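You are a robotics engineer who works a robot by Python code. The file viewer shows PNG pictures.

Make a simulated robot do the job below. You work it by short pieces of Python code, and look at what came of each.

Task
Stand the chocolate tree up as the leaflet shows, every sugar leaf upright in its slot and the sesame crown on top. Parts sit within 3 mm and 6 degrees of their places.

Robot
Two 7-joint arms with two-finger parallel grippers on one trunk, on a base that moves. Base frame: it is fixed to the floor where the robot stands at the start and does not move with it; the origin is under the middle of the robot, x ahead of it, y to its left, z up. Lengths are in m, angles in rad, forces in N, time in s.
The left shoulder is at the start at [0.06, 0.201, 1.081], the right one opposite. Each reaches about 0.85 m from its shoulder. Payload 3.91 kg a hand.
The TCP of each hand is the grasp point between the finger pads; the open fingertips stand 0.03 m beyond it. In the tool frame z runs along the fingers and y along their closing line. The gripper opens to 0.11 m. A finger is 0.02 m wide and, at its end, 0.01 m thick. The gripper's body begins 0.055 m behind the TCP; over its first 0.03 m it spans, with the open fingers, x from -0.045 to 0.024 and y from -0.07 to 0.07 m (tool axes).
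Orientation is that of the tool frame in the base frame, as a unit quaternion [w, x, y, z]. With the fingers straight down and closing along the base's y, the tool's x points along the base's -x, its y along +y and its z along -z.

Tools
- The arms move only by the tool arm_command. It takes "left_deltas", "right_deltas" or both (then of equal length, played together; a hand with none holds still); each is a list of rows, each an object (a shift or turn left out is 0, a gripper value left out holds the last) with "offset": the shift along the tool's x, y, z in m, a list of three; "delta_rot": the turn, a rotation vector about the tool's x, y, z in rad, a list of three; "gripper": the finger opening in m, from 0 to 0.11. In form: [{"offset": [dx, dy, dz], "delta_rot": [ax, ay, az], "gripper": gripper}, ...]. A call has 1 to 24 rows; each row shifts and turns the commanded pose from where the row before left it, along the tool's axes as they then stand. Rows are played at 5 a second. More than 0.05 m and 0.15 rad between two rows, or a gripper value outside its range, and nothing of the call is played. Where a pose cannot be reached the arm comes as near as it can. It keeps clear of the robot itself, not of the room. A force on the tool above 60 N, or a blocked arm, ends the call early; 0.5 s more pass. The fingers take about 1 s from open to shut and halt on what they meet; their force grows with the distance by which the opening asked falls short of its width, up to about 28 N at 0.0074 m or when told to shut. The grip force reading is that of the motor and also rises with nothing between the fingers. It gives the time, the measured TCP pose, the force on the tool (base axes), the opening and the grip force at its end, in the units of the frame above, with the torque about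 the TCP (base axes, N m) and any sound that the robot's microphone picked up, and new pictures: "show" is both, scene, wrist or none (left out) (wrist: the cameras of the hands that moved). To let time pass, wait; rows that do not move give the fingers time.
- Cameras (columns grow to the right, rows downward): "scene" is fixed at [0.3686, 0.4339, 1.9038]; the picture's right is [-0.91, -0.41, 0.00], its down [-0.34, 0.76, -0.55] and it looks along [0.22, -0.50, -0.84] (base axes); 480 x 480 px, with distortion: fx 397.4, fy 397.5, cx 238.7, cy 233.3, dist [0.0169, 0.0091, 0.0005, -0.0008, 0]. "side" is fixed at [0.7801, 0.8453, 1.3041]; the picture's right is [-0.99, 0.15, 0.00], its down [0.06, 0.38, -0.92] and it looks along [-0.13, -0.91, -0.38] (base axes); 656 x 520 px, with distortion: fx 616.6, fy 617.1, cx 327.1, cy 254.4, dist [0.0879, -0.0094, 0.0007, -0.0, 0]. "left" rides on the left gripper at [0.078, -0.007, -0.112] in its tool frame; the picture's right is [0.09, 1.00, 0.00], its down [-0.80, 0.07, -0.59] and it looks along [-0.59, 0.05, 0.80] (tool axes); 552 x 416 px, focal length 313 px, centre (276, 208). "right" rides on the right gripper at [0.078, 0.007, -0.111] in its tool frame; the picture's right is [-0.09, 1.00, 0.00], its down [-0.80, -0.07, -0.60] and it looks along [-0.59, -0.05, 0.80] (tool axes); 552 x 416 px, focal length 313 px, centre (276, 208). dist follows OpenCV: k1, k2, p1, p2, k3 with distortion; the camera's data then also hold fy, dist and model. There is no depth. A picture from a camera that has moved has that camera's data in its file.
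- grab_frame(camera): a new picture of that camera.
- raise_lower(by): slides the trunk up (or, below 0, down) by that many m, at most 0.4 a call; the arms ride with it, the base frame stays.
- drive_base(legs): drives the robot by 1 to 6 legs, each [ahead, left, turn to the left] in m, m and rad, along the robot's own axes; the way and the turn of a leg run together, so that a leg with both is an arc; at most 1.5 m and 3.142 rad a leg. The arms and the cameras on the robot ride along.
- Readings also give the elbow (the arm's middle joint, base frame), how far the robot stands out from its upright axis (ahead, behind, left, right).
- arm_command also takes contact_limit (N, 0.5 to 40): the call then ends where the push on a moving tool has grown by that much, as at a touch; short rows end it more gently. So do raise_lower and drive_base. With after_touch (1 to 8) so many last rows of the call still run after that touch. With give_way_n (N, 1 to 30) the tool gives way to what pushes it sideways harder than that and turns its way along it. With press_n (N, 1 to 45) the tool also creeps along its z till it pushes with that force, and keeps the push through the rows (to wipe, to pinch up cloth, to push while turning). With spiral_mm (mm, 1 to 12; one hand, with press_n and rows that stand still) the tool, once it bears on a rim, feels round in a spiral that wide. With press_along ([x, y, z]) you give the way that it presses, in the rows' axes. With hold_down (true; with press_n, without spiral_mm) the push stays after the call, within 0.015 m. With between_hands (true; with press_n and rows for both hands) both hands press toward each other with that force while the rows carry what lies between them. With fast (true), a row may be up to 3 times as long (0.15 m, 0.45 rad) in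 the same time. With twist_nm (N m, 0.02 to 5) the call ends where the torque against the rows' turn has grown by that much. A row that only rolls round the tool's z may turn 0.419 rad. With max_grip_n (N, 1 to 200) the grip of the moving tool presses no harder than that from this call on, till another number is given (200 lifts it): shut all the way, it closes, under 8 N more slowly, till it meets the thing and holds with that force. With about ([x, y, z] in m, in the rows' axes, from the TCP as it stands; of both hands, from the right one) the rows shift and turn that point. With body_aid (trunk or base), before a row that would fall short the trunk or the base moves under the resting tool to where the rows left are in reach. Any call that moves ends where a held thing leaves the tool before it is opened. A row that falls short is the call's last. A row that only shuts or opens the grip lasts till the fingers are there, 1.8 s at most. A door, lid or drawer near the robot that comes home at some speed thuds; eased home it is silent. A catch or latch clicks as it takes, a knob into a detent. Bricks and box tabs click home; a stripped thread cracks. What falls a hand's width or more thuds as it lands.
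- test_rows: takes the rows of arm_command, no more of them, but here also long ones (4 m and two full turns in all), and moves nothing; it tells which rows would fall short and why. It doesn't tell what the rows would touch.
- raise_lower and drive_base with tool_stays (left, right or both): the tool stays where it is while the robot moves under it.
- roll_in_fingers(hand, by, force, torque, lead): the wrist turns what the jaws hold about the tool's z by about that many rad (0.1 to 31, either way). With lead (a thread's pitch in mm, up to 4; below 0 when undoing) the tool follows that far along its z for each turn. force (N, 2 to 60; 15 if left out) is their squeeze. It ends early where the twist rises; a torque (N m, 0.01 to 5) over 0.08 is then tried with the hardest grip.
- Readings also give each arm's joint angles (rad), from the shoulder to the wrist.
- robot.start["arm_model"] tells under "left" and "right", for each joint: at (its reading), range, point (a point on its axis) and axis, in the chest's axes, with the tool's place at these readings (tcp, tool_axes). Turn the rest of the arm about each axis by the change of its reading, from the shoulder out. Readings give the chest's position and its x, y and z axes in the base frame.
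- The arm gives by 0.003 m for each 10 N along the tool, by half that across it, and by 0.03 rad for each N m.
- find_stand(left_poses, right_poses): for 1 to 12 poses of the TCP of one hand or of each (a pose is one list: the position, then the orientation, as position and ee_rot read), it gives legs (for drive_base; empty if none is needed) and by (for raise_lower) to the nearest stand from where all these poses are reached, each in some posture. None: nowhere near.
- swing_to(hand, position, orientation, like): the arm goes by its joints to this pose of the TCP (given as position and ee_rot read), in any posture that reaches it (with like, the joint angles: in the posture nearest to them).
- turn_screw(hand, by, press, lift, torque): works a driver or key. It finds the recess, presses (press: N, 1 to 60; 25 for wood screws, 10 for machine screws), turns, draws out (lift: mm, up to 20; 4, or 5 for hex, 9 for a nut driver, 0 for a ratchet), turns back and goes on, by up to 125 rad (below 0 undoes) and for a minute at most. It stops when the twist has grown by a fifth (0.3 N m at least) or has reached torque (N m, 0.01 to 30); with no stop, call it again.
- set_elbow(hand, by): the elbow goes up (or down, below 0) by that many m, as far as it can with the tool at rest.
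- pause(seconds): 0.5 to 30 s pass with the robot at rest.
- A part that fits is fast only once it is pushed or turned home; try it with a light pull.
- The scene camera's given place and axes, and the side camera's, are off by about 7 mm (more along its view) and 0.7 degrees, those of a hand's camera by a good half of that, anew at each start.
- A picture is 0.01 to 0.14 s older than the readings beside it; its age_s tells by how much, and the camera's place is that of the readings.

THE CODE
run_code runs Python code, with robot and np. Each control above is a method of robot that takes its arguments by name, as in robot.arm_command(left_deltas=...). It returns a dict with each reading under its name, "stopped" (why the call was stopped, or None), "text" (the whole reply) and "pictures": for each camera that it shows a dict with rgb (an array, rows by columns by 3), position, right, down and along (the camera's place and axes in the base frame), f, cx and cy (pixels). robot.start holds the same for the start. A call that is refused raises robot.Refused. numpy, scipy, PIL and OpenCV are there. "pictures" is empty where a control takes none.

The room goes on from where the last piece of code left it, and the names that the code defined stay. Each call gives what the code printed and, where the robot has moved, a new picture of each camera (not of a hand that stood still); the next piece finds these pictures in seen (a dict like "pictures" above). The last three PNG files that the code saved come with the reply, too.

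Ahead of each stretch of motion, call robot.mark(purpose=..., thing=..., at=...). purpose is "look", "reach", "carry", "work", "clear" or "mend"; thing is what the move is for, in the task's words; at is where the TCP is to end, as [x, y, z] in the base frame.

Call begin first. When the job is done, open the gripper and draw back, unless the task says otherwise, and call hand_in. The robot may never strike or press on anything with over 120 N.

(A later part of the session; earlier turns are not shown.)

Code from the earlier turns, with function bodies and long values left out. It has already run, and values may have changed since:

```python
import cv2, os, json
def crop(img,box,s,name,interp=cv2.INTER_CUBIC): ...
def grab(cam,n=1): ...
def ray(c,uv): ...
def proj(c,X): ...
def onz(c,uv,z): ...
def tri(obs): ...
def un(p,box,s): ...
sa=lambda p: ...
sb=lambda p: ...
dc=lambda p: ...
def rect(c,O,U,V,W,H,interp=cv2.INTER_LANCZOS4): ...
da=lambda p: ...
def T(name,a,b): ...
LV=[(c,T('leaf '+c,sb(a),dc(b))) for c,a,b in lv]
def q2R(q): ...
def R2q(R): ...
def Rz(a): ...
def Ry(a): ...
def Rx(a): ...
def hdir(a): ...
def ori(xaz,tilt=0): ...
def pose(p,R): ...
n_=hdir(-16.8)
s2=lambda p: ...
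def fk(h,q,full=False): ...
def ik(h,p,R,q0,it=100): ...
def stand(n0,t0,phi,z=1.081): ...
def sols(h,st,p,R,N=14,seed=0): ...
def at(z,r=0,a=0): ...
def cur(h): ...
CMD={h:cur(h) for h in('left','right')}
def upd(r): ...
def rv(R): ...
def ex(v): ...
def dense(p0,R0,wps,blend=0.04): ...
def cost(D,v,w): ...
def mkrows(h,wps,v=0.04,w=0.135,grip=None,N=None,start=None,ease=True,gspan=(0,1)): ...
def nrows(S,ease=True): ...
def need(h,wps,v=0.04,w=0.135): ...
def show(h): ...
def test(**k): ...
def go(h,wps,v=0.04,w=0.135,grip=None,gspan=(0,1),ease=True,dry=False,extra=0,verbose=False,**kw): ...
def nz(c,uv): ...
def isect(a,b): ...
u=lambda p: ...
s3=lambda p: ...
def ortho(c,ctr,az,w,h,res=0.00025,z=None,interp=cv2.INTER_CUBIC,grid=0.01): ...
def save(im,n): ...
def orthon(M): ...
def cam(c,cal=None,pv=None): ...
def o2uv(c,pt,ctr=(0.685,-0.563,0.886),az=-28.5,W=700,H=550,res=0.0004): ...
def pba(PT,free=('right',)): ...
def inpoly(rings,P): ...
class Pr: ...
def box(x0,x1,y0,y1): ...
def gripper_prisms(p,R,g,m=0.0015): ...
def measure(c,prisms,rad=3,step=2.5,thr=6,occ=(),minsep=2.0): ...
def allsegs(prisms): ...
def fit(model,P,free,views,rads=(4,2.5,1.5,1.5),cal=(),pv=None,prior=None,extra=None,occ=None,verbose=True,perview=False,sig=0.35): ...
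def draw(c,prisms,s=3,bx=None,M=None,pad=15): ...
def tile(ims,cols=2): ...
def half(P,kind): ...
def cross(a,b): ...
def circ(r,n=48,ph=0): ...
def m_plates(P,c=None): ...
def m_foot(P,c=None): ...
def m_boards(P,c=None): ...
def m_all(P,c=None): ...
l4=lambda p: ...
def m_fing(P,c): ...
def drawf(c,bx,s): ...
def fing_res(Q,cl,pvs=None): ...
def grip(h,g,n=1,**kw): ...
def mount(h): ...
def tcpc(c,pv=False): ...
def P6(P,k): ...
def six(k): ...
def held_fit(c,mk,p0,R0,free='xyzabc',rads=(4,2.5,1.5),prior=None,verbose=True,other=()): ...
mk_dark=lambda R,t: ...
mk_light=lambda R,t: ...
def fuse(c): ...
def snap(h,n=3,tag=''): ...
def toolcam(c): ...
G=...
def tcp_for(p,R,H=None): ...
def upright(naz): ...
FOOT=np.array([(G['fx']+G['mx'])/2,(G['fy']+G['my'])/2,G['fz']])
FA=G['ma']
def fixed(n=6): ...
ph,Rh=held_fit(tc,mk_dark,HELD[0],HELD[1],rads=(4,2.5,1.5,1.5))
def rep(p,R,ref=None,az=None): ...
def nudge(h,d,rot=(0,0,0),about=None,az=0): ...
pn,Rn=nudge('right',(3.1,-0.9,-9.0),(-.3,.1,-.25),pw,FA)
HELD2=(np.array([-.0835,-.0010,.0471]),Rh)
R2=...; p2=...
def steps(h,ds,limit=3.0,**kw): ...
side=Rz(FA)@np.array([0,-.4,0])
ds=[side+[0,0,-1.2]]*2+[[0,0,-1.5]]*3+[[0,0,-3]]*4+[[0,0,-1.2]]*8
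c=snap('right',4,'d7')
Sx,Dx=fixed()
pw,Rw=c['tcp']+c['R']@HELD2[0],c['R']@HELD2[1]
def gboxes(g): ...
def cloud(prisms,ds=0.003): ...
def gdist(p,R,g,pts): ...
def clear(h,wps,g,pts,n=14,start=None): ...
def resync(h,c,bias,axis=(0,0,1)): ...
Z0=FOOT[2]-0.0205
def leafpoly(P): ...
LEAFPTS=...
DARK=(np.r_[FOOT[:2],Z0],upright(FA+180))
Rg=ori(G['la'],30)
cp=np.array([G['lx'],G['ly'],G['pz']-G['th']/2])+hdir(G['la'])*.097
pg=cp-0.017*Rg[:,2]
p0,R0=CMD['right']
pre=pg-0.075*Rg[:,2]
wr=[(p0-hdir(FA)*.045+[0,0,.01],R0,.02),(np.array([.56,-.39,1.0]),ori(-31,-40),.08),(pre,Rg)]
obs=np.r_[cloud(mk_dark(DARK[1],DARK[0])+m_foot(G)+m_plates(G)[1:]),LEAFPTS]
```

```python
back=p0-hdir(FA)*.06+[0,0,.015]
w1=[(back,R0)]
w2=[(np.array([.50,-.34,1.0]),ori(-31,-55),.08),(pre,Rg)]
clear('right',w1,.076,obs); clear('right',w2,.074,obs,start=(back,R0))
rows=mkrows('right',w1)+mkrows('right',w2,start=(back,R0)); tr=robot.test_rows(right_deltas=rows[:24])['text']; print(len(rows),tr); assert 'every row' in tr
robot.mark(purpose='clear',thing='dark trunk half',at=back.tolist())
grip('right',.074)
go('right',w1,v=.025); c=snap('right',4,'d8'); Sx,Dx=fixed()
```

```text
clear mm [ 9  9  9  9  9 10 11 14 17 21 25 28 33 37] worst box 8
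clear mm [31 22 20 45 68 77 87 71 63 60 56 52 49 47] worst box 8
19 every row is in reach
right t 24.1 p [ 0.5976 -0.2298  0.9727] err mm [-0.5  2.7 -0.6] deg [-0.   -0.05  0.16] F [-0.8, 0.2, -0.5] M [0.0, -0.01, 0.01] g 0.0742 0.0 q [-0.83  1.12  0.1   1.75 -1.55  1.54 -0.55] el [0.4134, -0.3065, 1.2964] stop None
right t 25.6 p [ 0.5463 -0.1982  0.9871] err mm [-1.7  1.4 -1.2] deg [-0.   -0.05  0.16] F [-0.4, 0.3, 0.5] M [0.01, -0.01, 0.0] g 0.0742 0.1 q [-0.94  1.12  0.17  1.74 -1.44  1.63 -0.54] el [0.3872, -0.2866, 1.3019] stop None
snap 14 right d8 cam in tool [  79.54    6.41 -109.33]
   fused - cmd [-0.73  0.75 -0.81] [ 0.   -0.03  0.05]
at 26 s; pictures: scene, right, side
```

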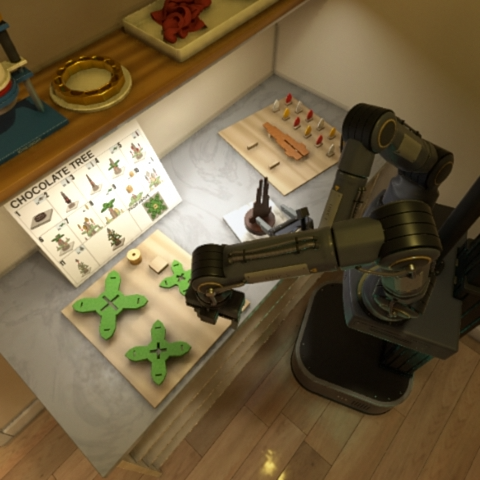

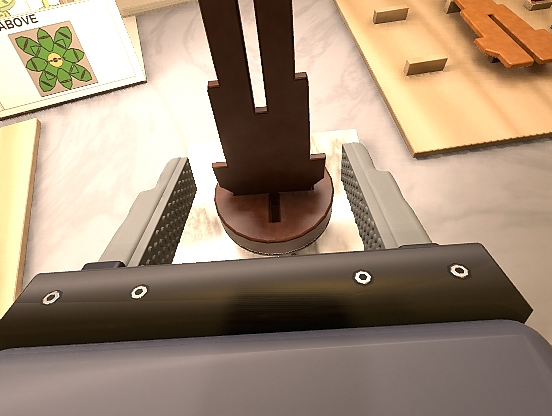

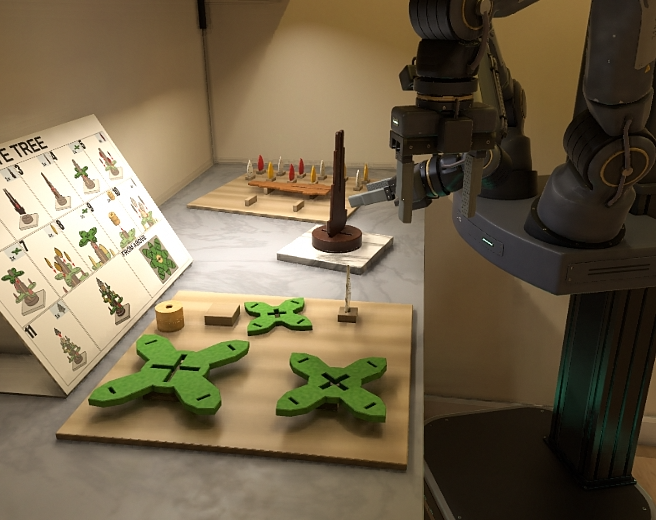

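```python
G.update(Dx=0.,Dy=0.,Dz=-.0205,Da=0.,Db=-1.5,Dc=0.)
def dark_pose(P):
    F=np.array([P['fx'],P['fy'],P['fz']]); A=Rz(P['ma'])
    return F+A@[P['Dx'],P['Dy'],P['Dz']], A@ex(np.radians([P['Da'],P['Db'],P['Dc']]))@upright(180)
def m_dark(P,c=None):
    p,R=dark_pose(P); return mk_dark(R,p)+m_foot(P)
def m_2(P,c=None): return m_dark(P)+m_boards(P)+m_plates(P)[1:]
gocc=lambda c_:gripper_prisms(c['tcp'],c['R'],c['g'])+gripper_prisms(*cur('left'),.07)
G1=fit(m_2,G,six('D'),[c,Dx,Sx],rads=(5,3,2,1.5),pv=(.0005,.0008),occ=lambda c_:() if c_ is c else gocc(c_),prior={'Dx':(0,.001),'Dc':(0,1),'Dz':(-.0205,.001)})
save(tile([draw(c,m_dark(G1),800),draw(Dx,m_dark(G1),5.3,bx=(300,115,380,265))]),'a.png')
crop(c['rgb'],(0,0,170,130),7,'b.png')
```

```text
Dx=-0.0003(0.0003) Dy=0.0005(0.0002) Dz=-0.0191(0.0002) Da=0.0156(0.0628) Db=-1.2983(0.1204) Dc=0.2569(0.2063)
  view 14 997 med 0.22 (array([-1.29,  0.1 , -0.32]), array([ 0.006,  0.025, -0.13 ]))
  view side 969 med 0.19 (array([-0.,  0., -0.]), array([ 0.,  0., -0.]))
  view scene 434 med 0.24 (array([-0.,  0., -0.]), array([ 0.,  0., -0.]))
at 26 s; pictures: a.png, b.png
```

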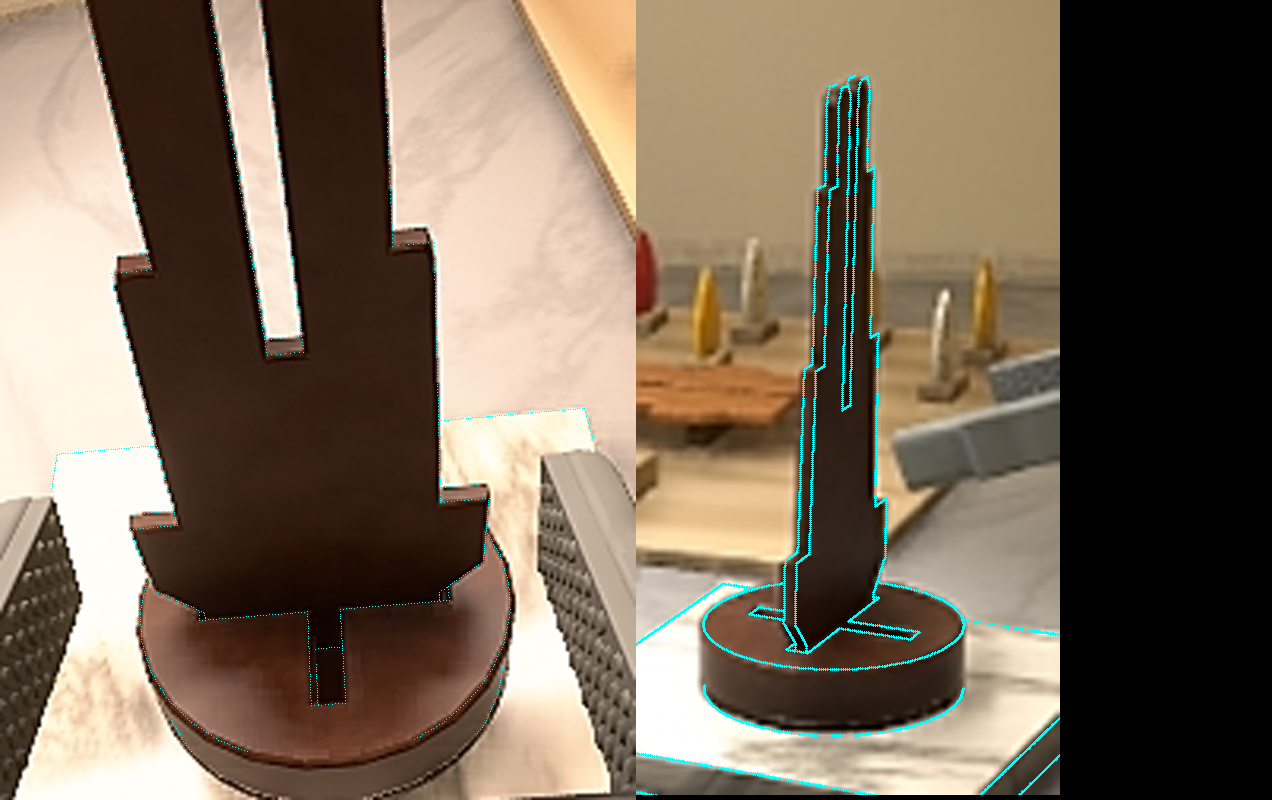

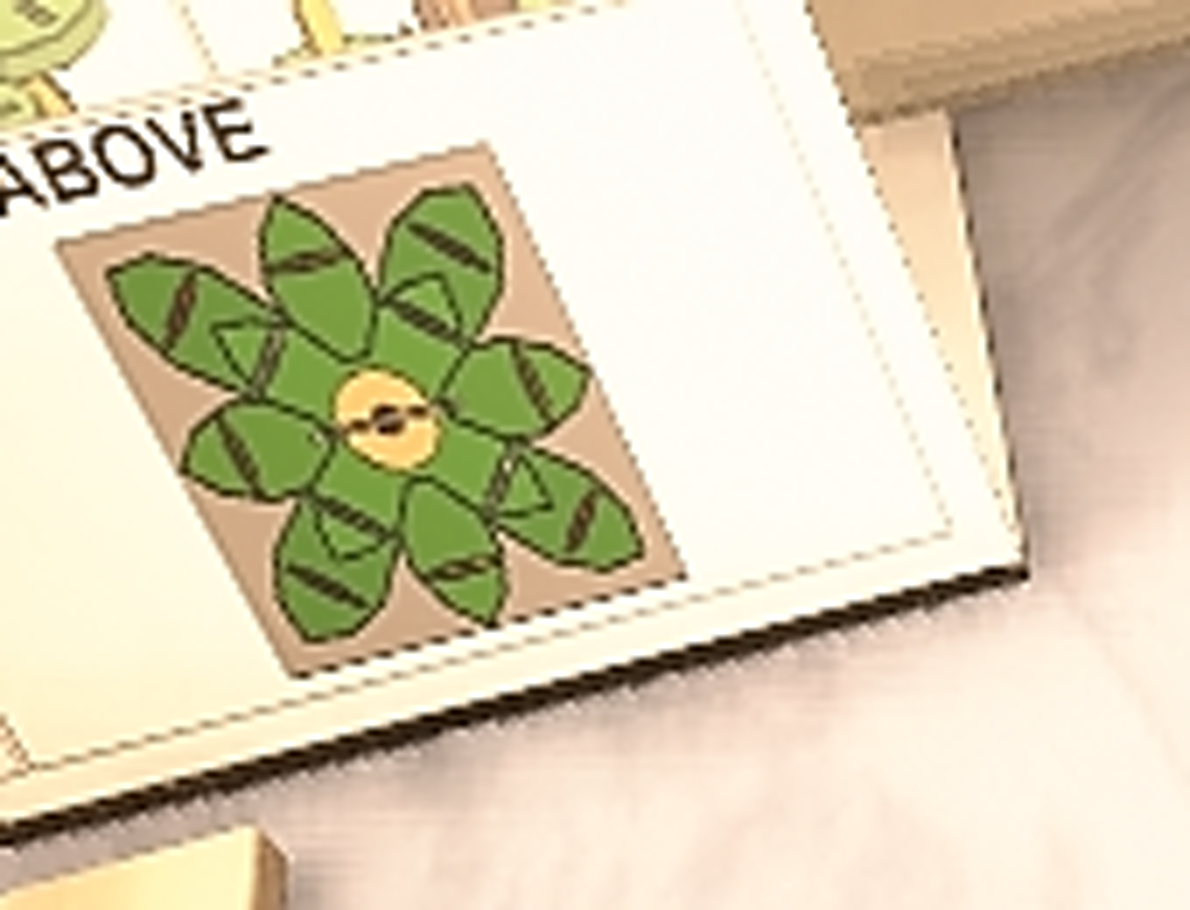

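```python
for k in six('D'): G[k]=G1[k]
robot.mark(purpose='reach',thing='light trunk half',at=pg.tolist())
go('right',w2); c=snap('right',4,'l1')
m_l=lambda P,c=None:m_plates(P)[1:]
Q=fit(m_l,G,['lx','ly','la'],[c],rads=(4,2.5,1.5)); print(G['lx'],G['ly'],G['la'])
save(draw(c,m_l(Q),900),'a.png')
```

```text
right t 29.2 p [ 0.7015 -0.6233  0.9664] err mm [ 0.8 -1.  -0.1] deg [0.14 0.22 0.16] F [0.1, 0.5, -0.2] M [0.0, 0.02, -0.02] g 0.0742 0.0 q [ 0.41  1.    0.24  0.72 -0.36  1.85 -2.78] el [0.4846, -0.6325, 1.2123] stop None
snap 15 right l1 cam in tool [  78.61    5.55 -111.27]
   fused - cmd [ 1.18 -0.62 -0.05] [0.14 0.28 0.18]
lx=0.5737(0.0002) ly=-0.5536(0.0002) la=-28.4308(0.0651)
  view 15 240 med 0.29 
0.5750181649410462 -0.5541444785705678 -28.46806025549418
at 29 s; pictures: scene, right, side, a.png
```

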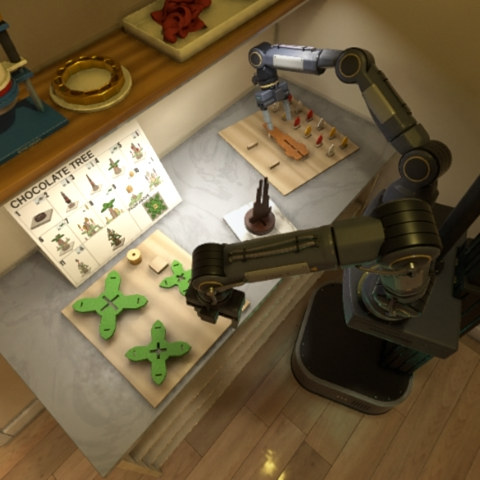

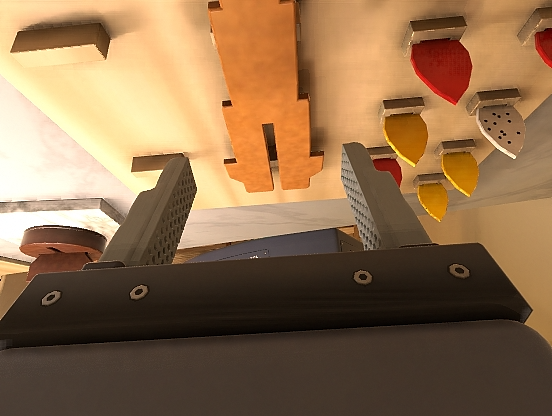

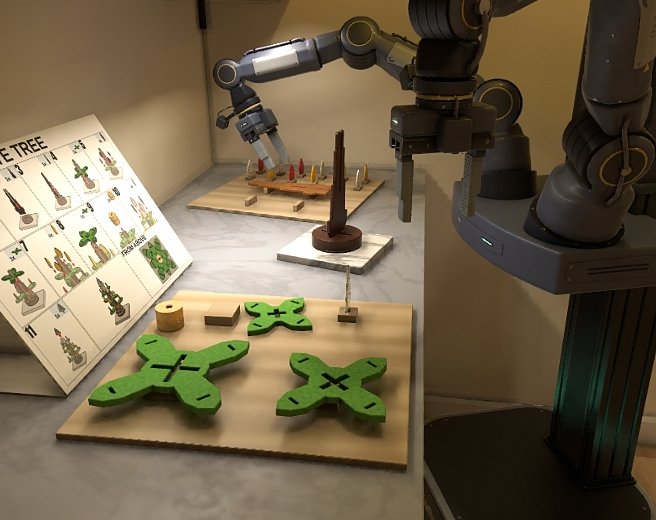

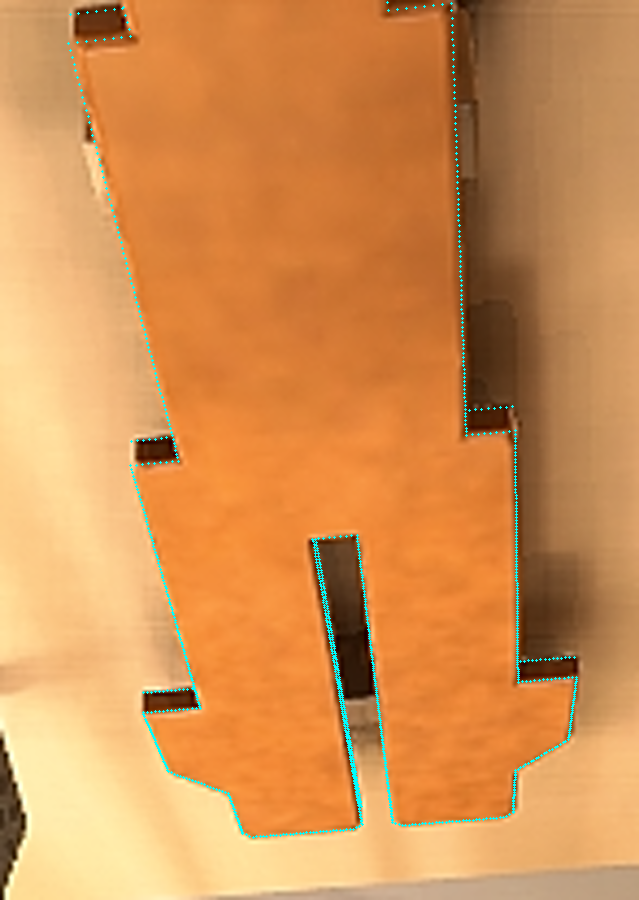

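```python
pn,Rn=pg-np.array([.001,-.0005,0]),ex(np.radians([-.1,-.2,-.15]))@Rg
go('right',[(pn,Rn)],v=.022); c=snap('right',4,'l2')
Q=fit(m_l,G,['lx','ly','la'],[c],rads=(4,2.5,1.5))
pl=np.array([Q['lx'],Q['ly'],Q['pz']-Q['th']/2])+hdir(Q['la'])*.097
print('grip point in tool',c['R'].T@(pl-c['tcp']),'yaw diff',np.degrees(np.arcsin(c['R'][:,1]@hdir(Q['la']))))
```

```text
right t 30.9 p [ 0.6664 -0.6056  0.8999] err mm [-0.4 -1.7 -1.6] deg [-0.    0.48  0.26] F [0.4, 0.2, 0.2] M [0.03, -0.02, 0.0] g 0.0742 0.0 q [ 0.46  0.97  0.24  1.03 -0.37  1.59 -2.72] el [0.4733, -0.6477, 1.2167] stop None
snap 16 right l2 cam in tool [  77.84    4.72 -111.69]
   fused - cmd [ 0.14 -0.82 -1.39] [-0.01  0.46  0.28]
lx=0.5741(0.0001) ly=-0.5551(0.0001) la=-28.4662(0.0427)
  view 16 309 med 0.38 
grip point in tool [-0.0004  0.0005  0.0157] yaw diff 0.13031072951405304
at 31 s; pictures: scene, right, side
```

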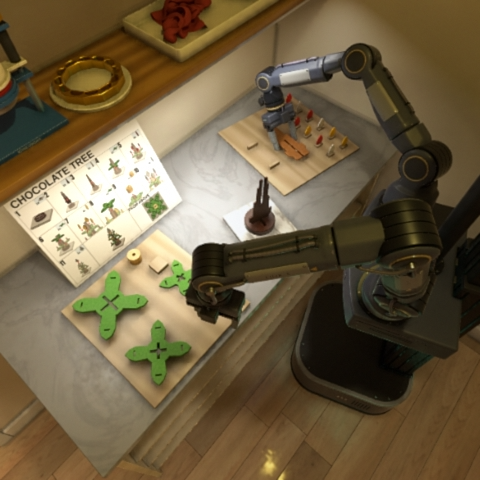

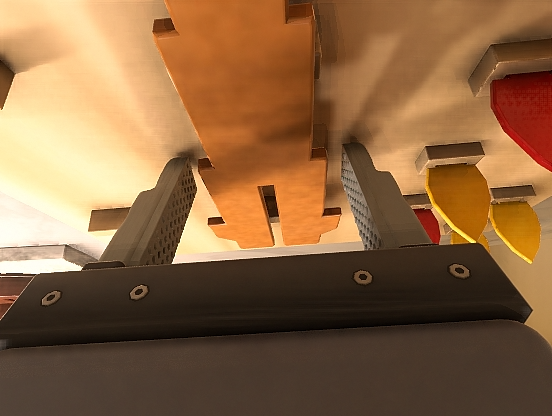

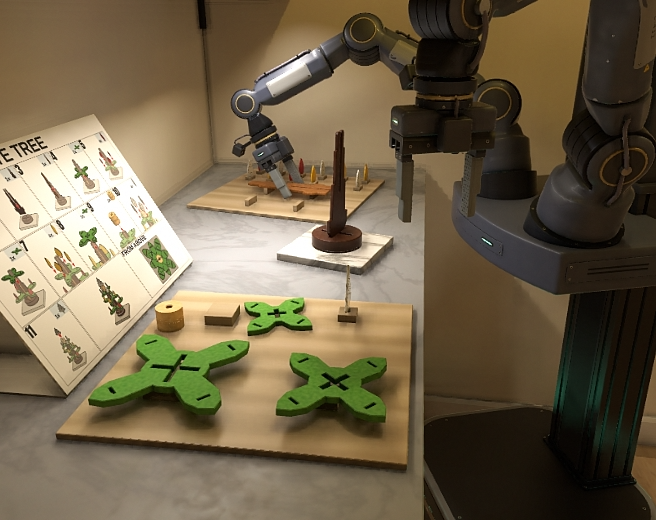

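```python
r=grip('right',0.0,max_grip_n=20); c=snap('right',4,'l3')
p,R=held_fit(c,mk_light,np.array([Q['lx'],Q['ly'],G['pz']-G['th']/2]),Rz(Q['la']),free='xyc',rads=(4,2.5,1.5))
HELD=(c['R'].T@(p-c['tcp']),c['R'].T@R); print(HELD)
p_,R_=held_fit(c,mk_light,p,R,rads=(2.5,1.5,1.5))
save(draw(c,mk_light(R,p),1000),'a.png')
pd,Rd=dark_pose(G); dtop=pd+Rd@[G['L'],0,0]; print(dtop,Rz(FA).T@(dtop-FOOT))
p0,R0=CMD['right']
LAZ=FA+90
pe,Re=tcp_for(dtop+[0,0,.012],upright(LAZ+180)); print(pe)
wr=[(p0+[0,0,.10],R0,0.05),(np.array([.60,-.42,1.15]),ori(20,-35),.08),(pe-hdir(LAZ)*.04+[0,0,.015],Re,.02),(pe,Re)]
D=dense(p0,R0,wr)
print([np.round([(p+R@(HELD[0]+HELD[1]@[s,0,0])) for s in (0,.21)],3).tolist() for p,R,u_ in D[::20]])
print('wrist',[np.round([(p-.205*R[:,2])@n_,(p-.205*R[:,2])[2]],3).tolist() for p,R,u_ in D[::20]])
go('right',wr,v=.033,w=.125,dry=True)
```

```text
right t 32.4 p [ 0.6664 -0.6047  0.9019] err mm [-0.4 -0.8  0.4] deg [-0.23  0.05  0.29] F [0.3, -0.1, -0.2] M [0.03, 0.07, -0.03] g 0.054 16.8 q [ 0.46  0.96  0.24  1.04 -0.37  1.58 -2.72] el [0.4739, -0.6458, 1.2216] stop None
snap 17 right l3 cam in tool [  78.94    5.21 -111.23]
   fused - cmd [ 0.34 -0.28  0.17] [-0.2   0.03  0.31]
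hx=-0.0007(0.0001) hy=0.0014(0.0001) hc=-0.3177(0.0587)
  view 17 197 med 0.44 
(array([-0.0846, -0.0007,  0.0654]), array([[ 0.8686,  0.0056, -0.4955],
       [ 0.0082, -1.    ,  0.0032],
       [-0.4954, -0.0069, -0.8686]]))
hx=-0.0013(0.0001) hy=-0.0003(0.0001) hz=0.0006(0.0002) ha=-1.1978(0.2178) hb=0.7280(0.0918) hc=0.3746(0.0546)
  view 17 253 med 0.29 
[ 0.6048 -0.2357  1.09  ] [-0.0052  0.0003  0.1921]
[ 0.5964 -0.2479  1.2078]
[[[0.574, -0.553, 0.887], [0.758, -0.655, 0.886]], [[0.574, -0.553, 0.92], [0.758, -0.655, 0.92]], [[0.574, -0.552, 0.952], [0.758, -0.654, 0.953]], [[0.572, -0.549, 0.975], [0.757, -0.647, 0.982]], [[0.555, -0.516, 0.999], [0.744, -0.569, 1.074]], [[0.555, -0.476, 1.017], [0.708, -0.483, 1.161]], [[0.569, -0.425, 1.048], [0.658, -0.399, 1.236]], [[0.576, -0.379, 1.069], [0.631, -0.353, 1.27]], [[0.58, -0.326, 1.092], [0.607, -0.309, 1.299]], [[0.585, -0.269, 1.114], [0.587, -0.268, 1.323]], [[0.59, -0.258, 1.112], [0.591, -0.258, 1.322]], [[0.597, -0.247, 1.107], [0.597, -0.247, 1.317]], [[0.605, -0.236, 1.102], [0.605, -0.236, 1.312]]]
wrist [[0.913, 1.079], [0.913, 1.113], [0.911, 1.146], [0.903, 1.175], [0.806, 1.252], [0.697, 1.298], [0.608, 1.319], [0.585, 1.323], [0.578, 1.325], [0.58, 1.323], [0.583, 1.319], [0.587, 1.314], [0.591, 1.309]]
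23 rows
every row is in reach
at 32 s; pictures: scene, right, side, a.png
```

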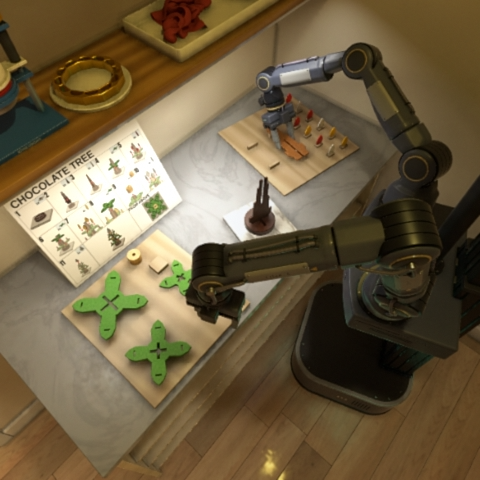

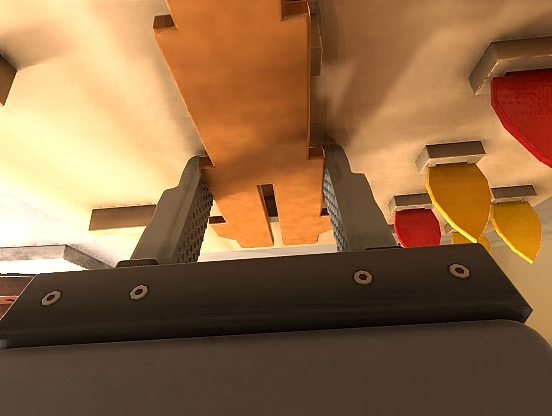

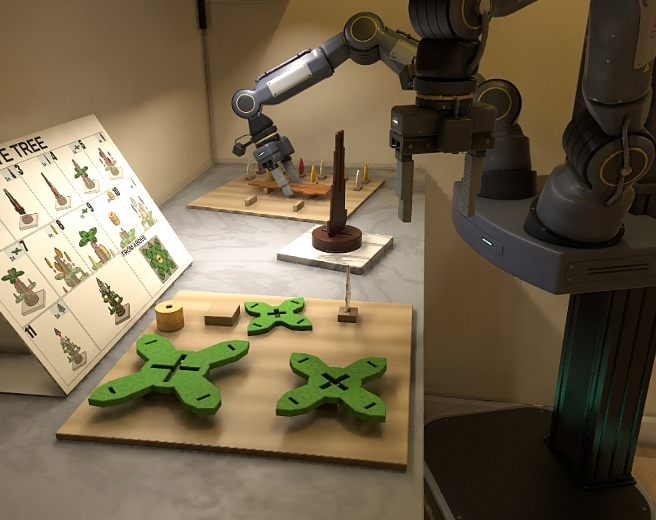

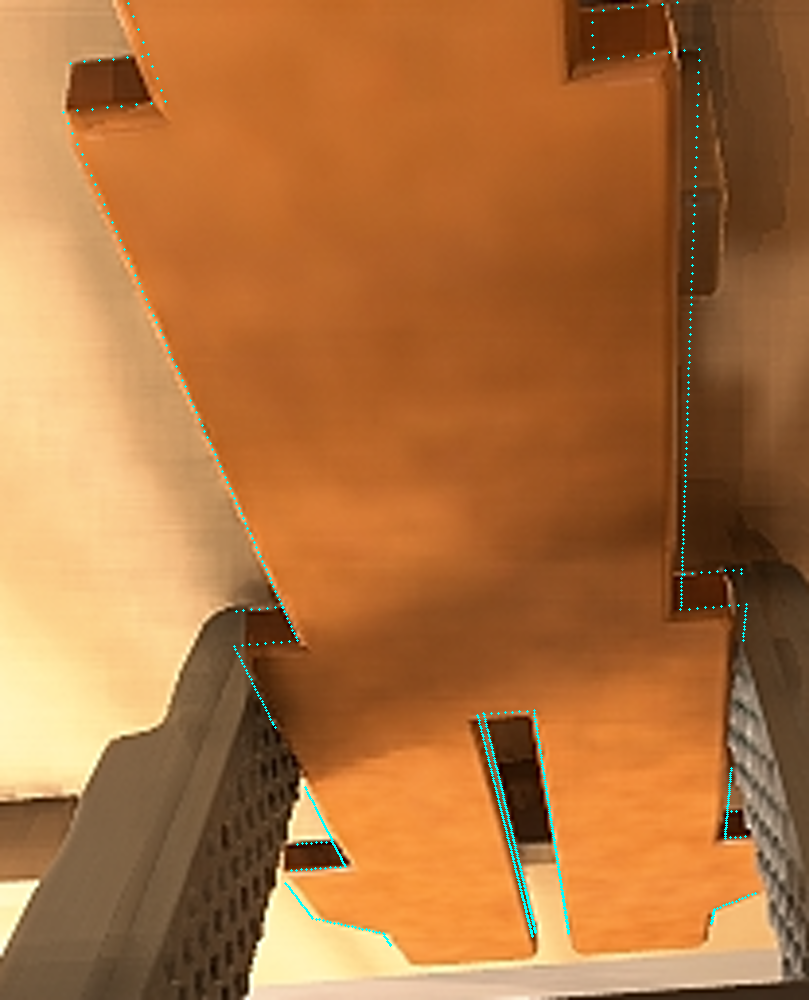

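```python
robot.mark(purpose='carry',thing='light trunk half',at=(pe-[0,0,.223]).tolist())
go('right',wr,v=.033,w=.125); c=snap('right',4,'l4'); Sx,Dx=fixed()
tc=toolcam(c)
ph,Rh=held_fit(tc,mk_light,HELD[0],HELD[1],rads=(5,3,2,1.5,1.5))
print(ph,Rh)
pw,Rw=c['tcp']+c['R']@ph,c['R']@Rh
rep(c['tcp']+c['R']@HELD[0],c['R']@HELD[1],dtop,LAZ); rep(pw,Rw,dtop,LAZ)
save(draw(c,mk_light(Rw,pw)+m_dark(G),1000),'a.png')
save(draw(Dx,mk_light(Rw,pw)+m_dark(G),4.5,bx=(280,0,400,265)),'b.png')
```

```text
right t 38.6 p [ 0.5949 -0.2472  1.2087] err mm [-1.5  0.7  0.9] deg [-0.17  0.17  0.21] F [0.4, 0.2, -1.1] M [-0.03, 0.0, -0.01] g 0.054 16.5 q [ 0.68  0.83  1.76  1.94 -1.33  0.81 -2.68] el [0.4237, -0.6935, 1.2449] stop None
snap 18 right l4 cam in tool [  77.62    8.08 -111.58]
   fused - cmd [-1.01  0.18  0.81] [-0.16  0.13  0.19]
hx=-0.0010(0.0001) hy=-0.0005(0.0001) hz=0.0009(0.0002) ha=-0.6304(0.2210) hb=1.0081(0.0891) hc=0.4737(0.0559)
  view 18 253 med 0.31 
[-0.0859 -0.0002  0.0651] [[ 0.8772  0.0037 -0.4801]
 [-0.     -1.     -0.0077]
 [-0.4801  0.0068 -0.8772]]
  fwd/left/up mm [-0.79  1.03 12.75] rot(fwd,left,up) deg [0.02 0.21 0.19]
  fwd/left/up mm [-1.64  0.55 11.75] rot(fwd,left,up) deg [-0.46  1.21 -0.44]
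at 39 s; pictures: scene, right, side, a.png, b.png
```

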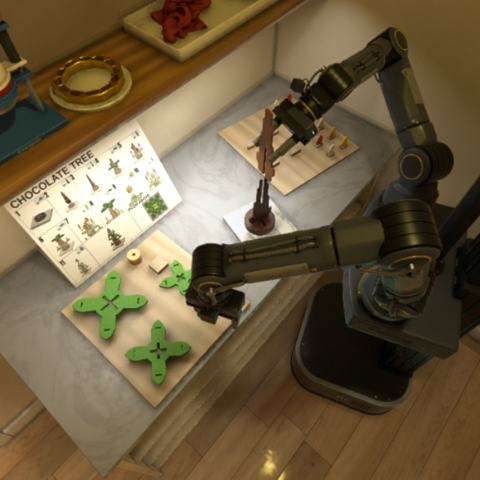

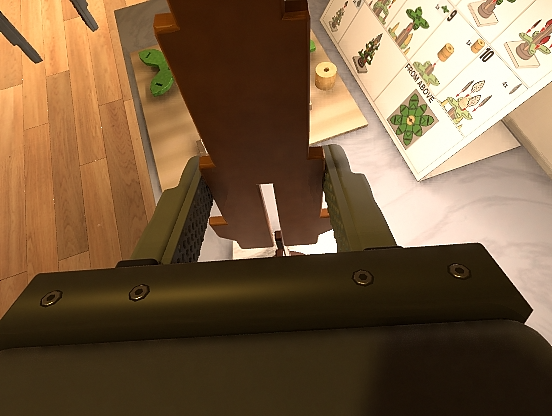

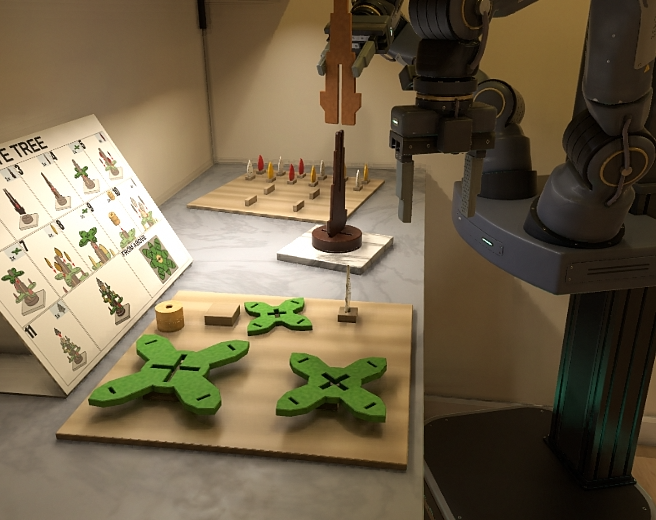

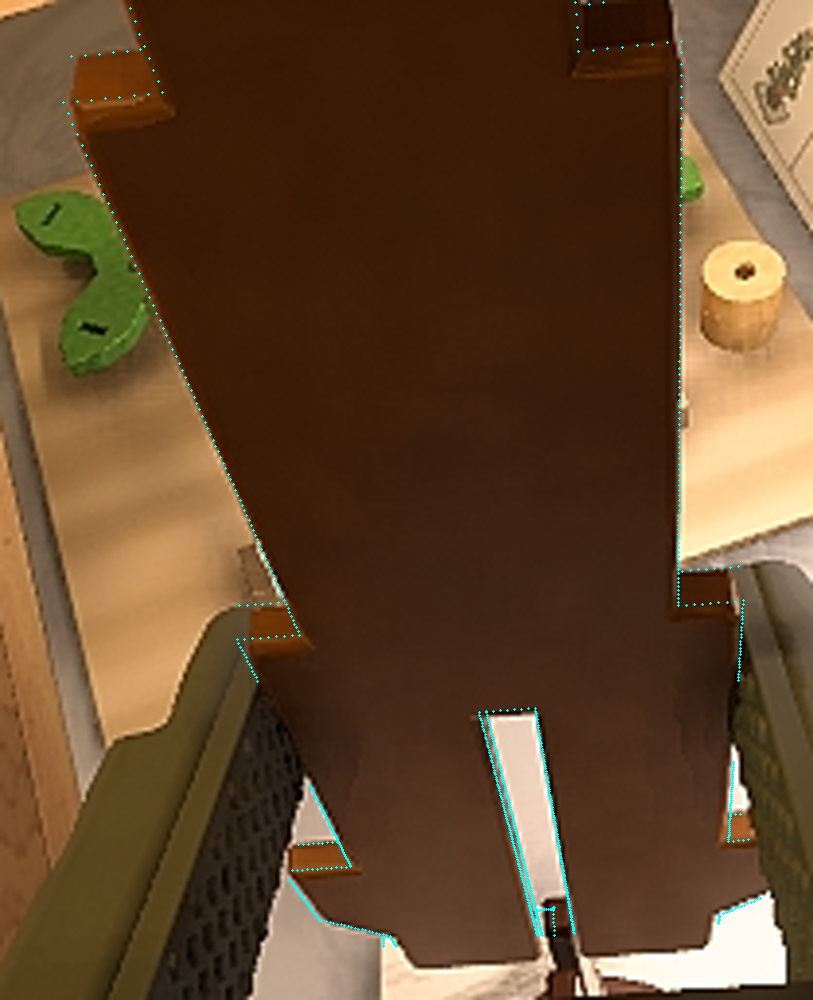

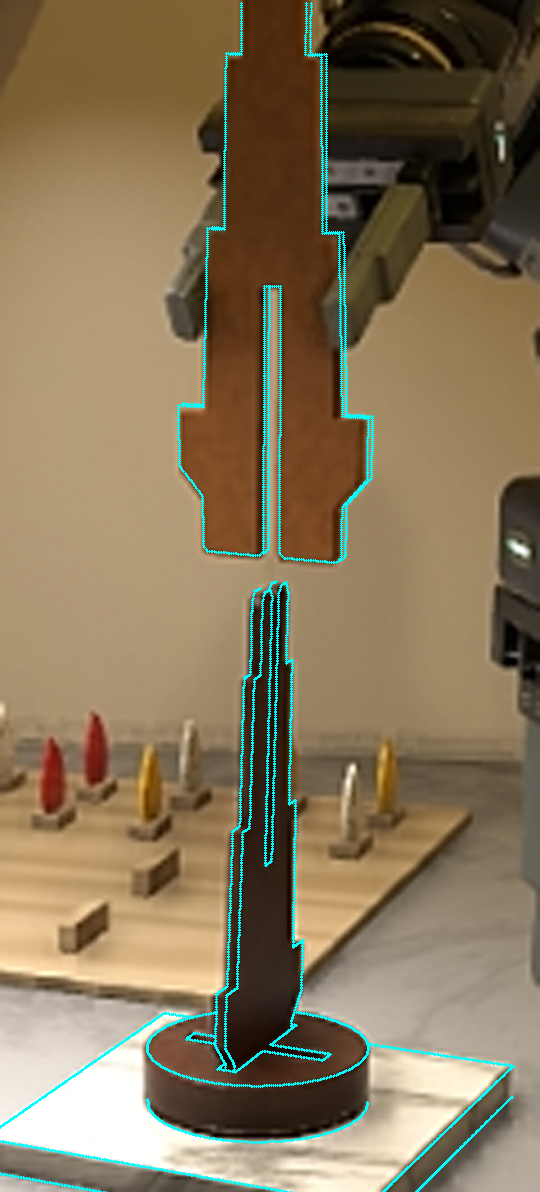

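```python
crop(c['rgb'],(240,175,325,265),11,'a.png')
oc=gripper_prisms(c['tcp'],c['R'],c['g'])
pH,RH=c['tcp']+c['R']@HELD[0],c['R']@HELD[1]
G2=fit(m_dark,G,['Da','Db','Dy'],[Dx,Sx],rads=(2,1.5),occ=lambda c_:oc+mk_light(RH,pH),prior={'Dy':(.0005,.0005),'Da':(0,.3)})
pd,Rd=dark_pose(G2); dtop2=pd+Rd@[G['L'],0,0]; print('dtop',Rz(LAZ).T@(dtop2-FOOT)*1e3,Rz(LAZ).T@(dtop-FOOT)*1e3)
p2,R2=held_fit([Dx,Sx],mk_light,pH,RH,rads=(2.5,1.5,1.5),other=oc,prior={'a':(0,.5),'b':(0,.5)}); rep(p2,R2,dtop2,LAZ)
save(tile([draw(Sx,mk_light(R2,p2)+m_dark(G2),7,bx=(235,100,295,240)),cv2.resize(Sx['rgb'][100:240,235:295],None,fx=7,fy=7,interpolation=cv2.INTER_CUBIC)]),'b.png')
```

```text
Da=-0.0941(0.2570) Db=-1.1772(0.1556) Dy=0.0008(0.0004)
  view side 256 med 0.26 
  view scene 123 med 0.34 
dtop [  1.0092   4.7119 192.1003] [  0.2719   5.1574 192.091 ]
hx=-0.0027(0.0004) hy=-0.0025(0.0006) hz=0.0029(0.0010) ha=-0.3061(0.4706) hb=-0.0596(0.3950) hc=0.3402(0.2887)
  view side 125 med 0.18 
  view scene 49 med 0.21 
  fwd/left/up mm [-4.43 -1.08 10.02] rot(fwd,left,up) deg [-0.32  0.15 -0.12]
at 39 s; pictures: a.png, b.png
```

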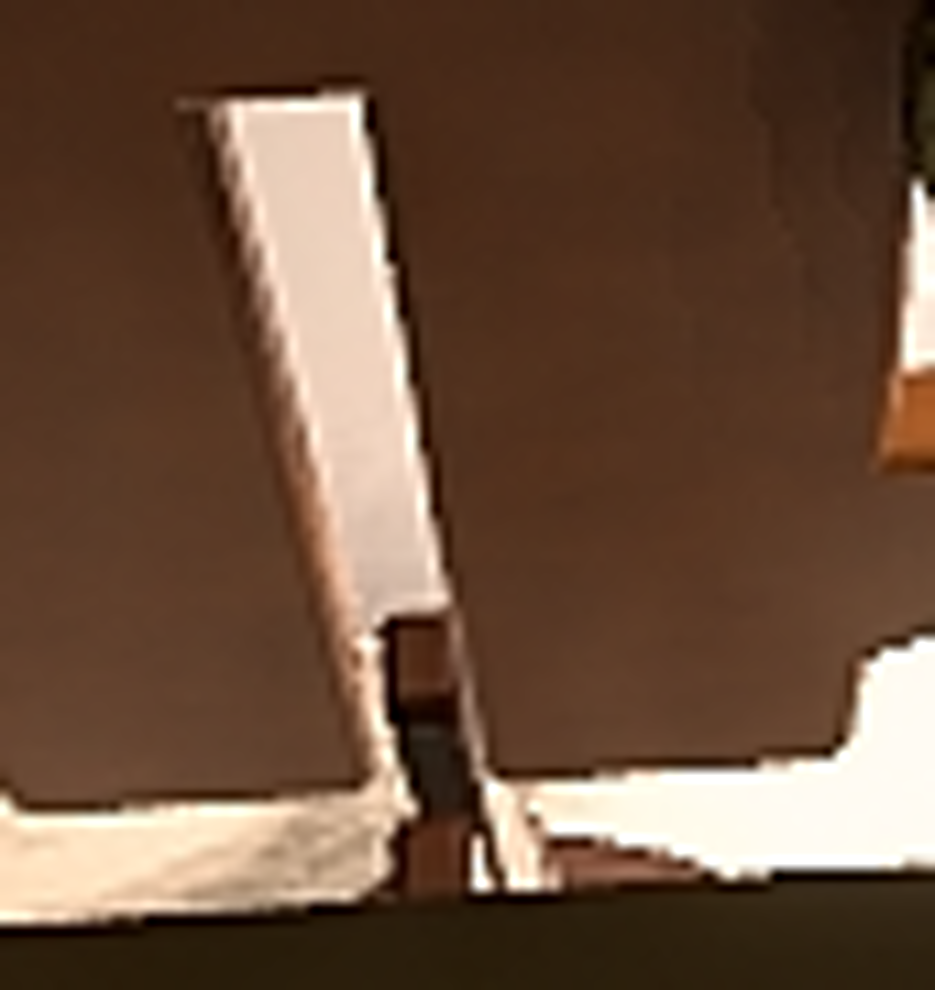

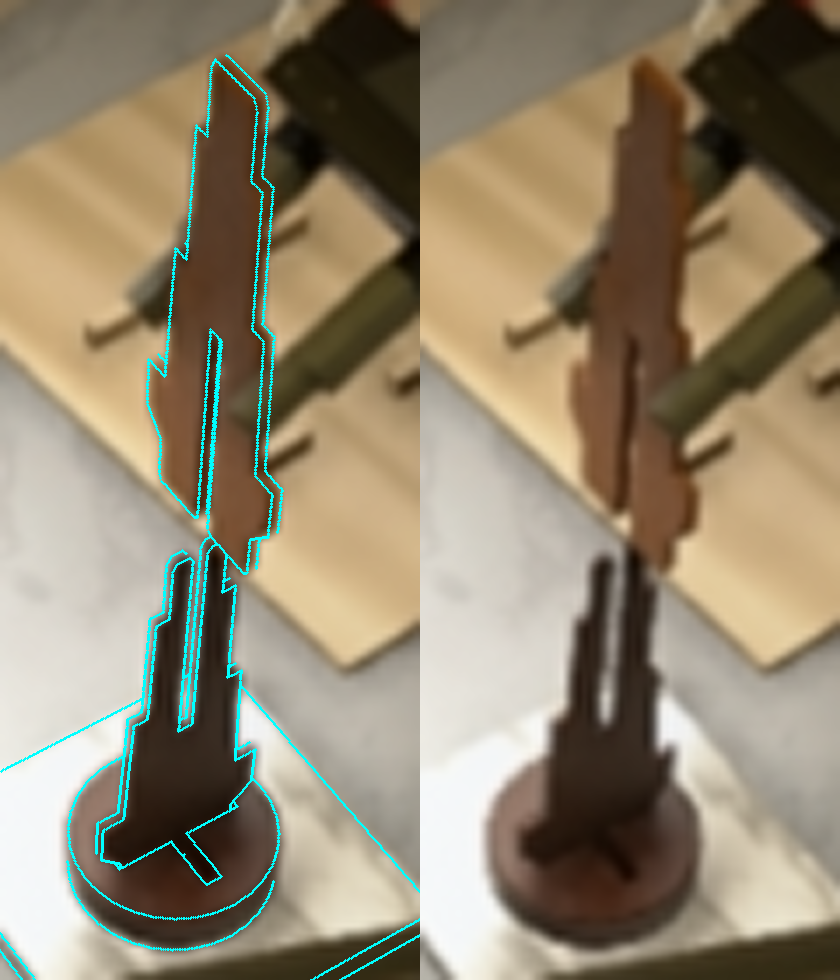

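```python
cc=cam(c); z11=lambda p:un(p,(240,175),11)
loc=lambda X:np.round((X-FOOT)@Rz(LAZ)*1e3,1)
for nm,p in (('far prong far end',(417,616)),('far prong top near end',(423,697)),('far chamfer end',(427,722)),('near prong start',(437,822))):
    print(nm,[loc(onz(cc,z11(p),z))[0] for z in (1.090,1.087)])
for nm,p in (('bottom L',(200,800)),('bottom R',(650,768)),('mouth L',(372,785)),('mouth R',(490,780))):
    print(nm,[loc(onz(cc,z11(p),z))[0] for z in (1.103,1.100)])
print('model light bottom',loc(pH),loc(pw),loc(p2),'dark top',loc(dtop2), 'cam',loc(cc['position']))
# heights in the side camera
print(proj(cam(Dx),[pH,dtop2]))
crop(Dx['rgb'],(315,105,370,150),18,'a.png')
```

```text
far prong far end [array([ 13.4,   6.6, 192.1]), array([ 14.4,   6.7, 189.1])]
far prong top near end [array([  7.1,   6.5, 192.1]), array([  8.1,   6.6, 189.1])]
far chamfer end [array([  5.2,   6.3, 192.1]), array([  6.2,   6.4, 189.1])]
near prong start [array([ -2.3,   6. , 192.1]), array([ -1.5,   6.1, 189.1])]
bottom L [array([ -3.3,  21.6, 205.1]), array([ -2.4,  21.9, 202.1])]
bottom R [array([ -3.2,  -9.2, 205.1]), array([ -2.3,  -9.3, 202.1])]
mouth L [array([ -3.1,   9.8, 205.1]), array([ -2.2,   9.9, 202.1])]
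mouth R [array([ -3.3,   1.7, 205.1]), array([ -2.4,   1.8, 202.1])]
model light bottom [ -0.5   6.2 204.8] [ -1.4   5.7 203.8] [ -3.4   3.6 202.1] dark top [  1.    4.7 192.1] cam [-70.2  -3.4 432. ]
[[340.4008 122.5801]
 [339.2476 130.0047]]
at 39 s; pictures: a.png
```

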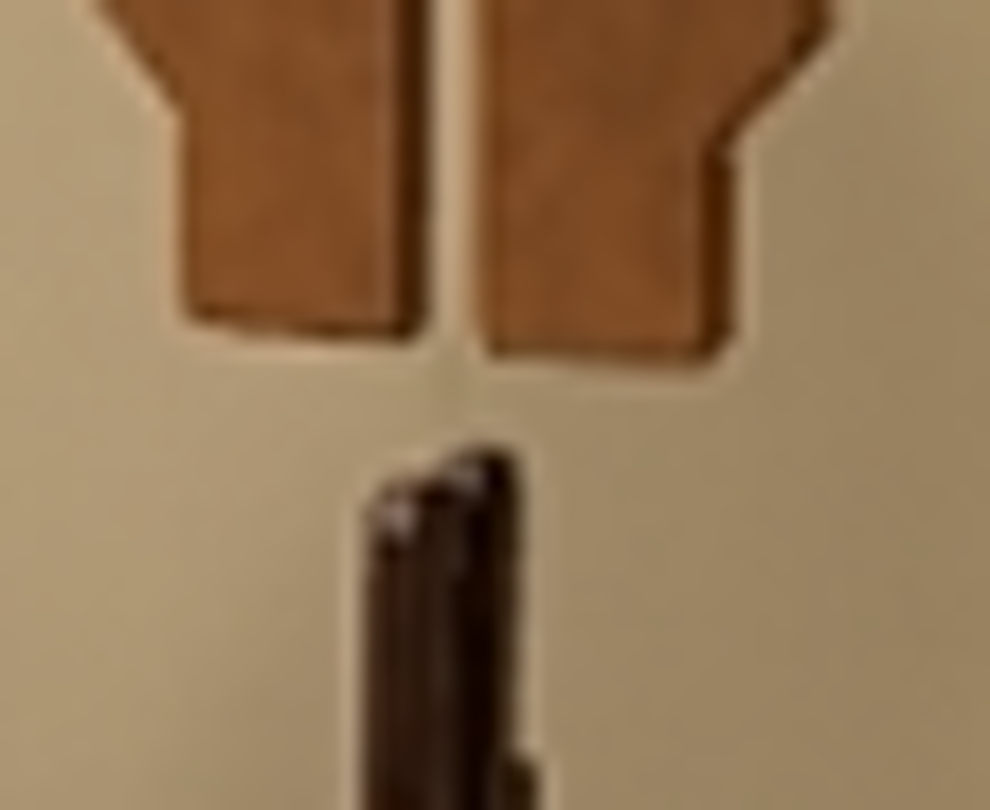

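```python
L_=lambda f,l,u:(Rz(LAZ)@np.array([f,l,u],float)).tolist()
ds=[L_(.9,.2,-3),L_(.9,.2,-3)]+[L_(0,0,-2)]*6+[L_(0,-.15,-4)]*4
r=steps('right',ds,2.5)
c=snap('right',4,'l5'); Sx,Dx=fixed()
pH,RH=c['tcp']+c['R']@HELD[0],c['R']@HELD[1]; rep(pH,RH,FOOT,LAZ)
crop(c['rgb'],(240,165,325,265),10,'a.png'); crop(Dx['rgb'],(310,90,375,180),10,'b.png')
```

```text
right t 41.4 p [ 0.5969 -0.2465  1.1752] err mm [-0.7  0.1  1.4] deg [-0.26  0.12  0.16] F [0.2, 0.3, -1.6] M [-0.02, -0.01, -0.03] g 0.054 16.3 q [ 0.7   0.84  1.68  2.   -1.42  0.74 -2.62] el [0.4238, -0.696, 1.2346] stop None
snap 19 right l5 cam in tool [  76.88    8.26 -110.75]
   fused - cmd [-0.05 -0.38  0.78] [-0.23  0.11  0.15]
  fwd/left/up mm [  1.26   4.76 170.81] rot(fwd,left,up) deg [-0.04  0.25  0.15]
at 41 s; pictures: scene, right, side, a.png, b.png
```

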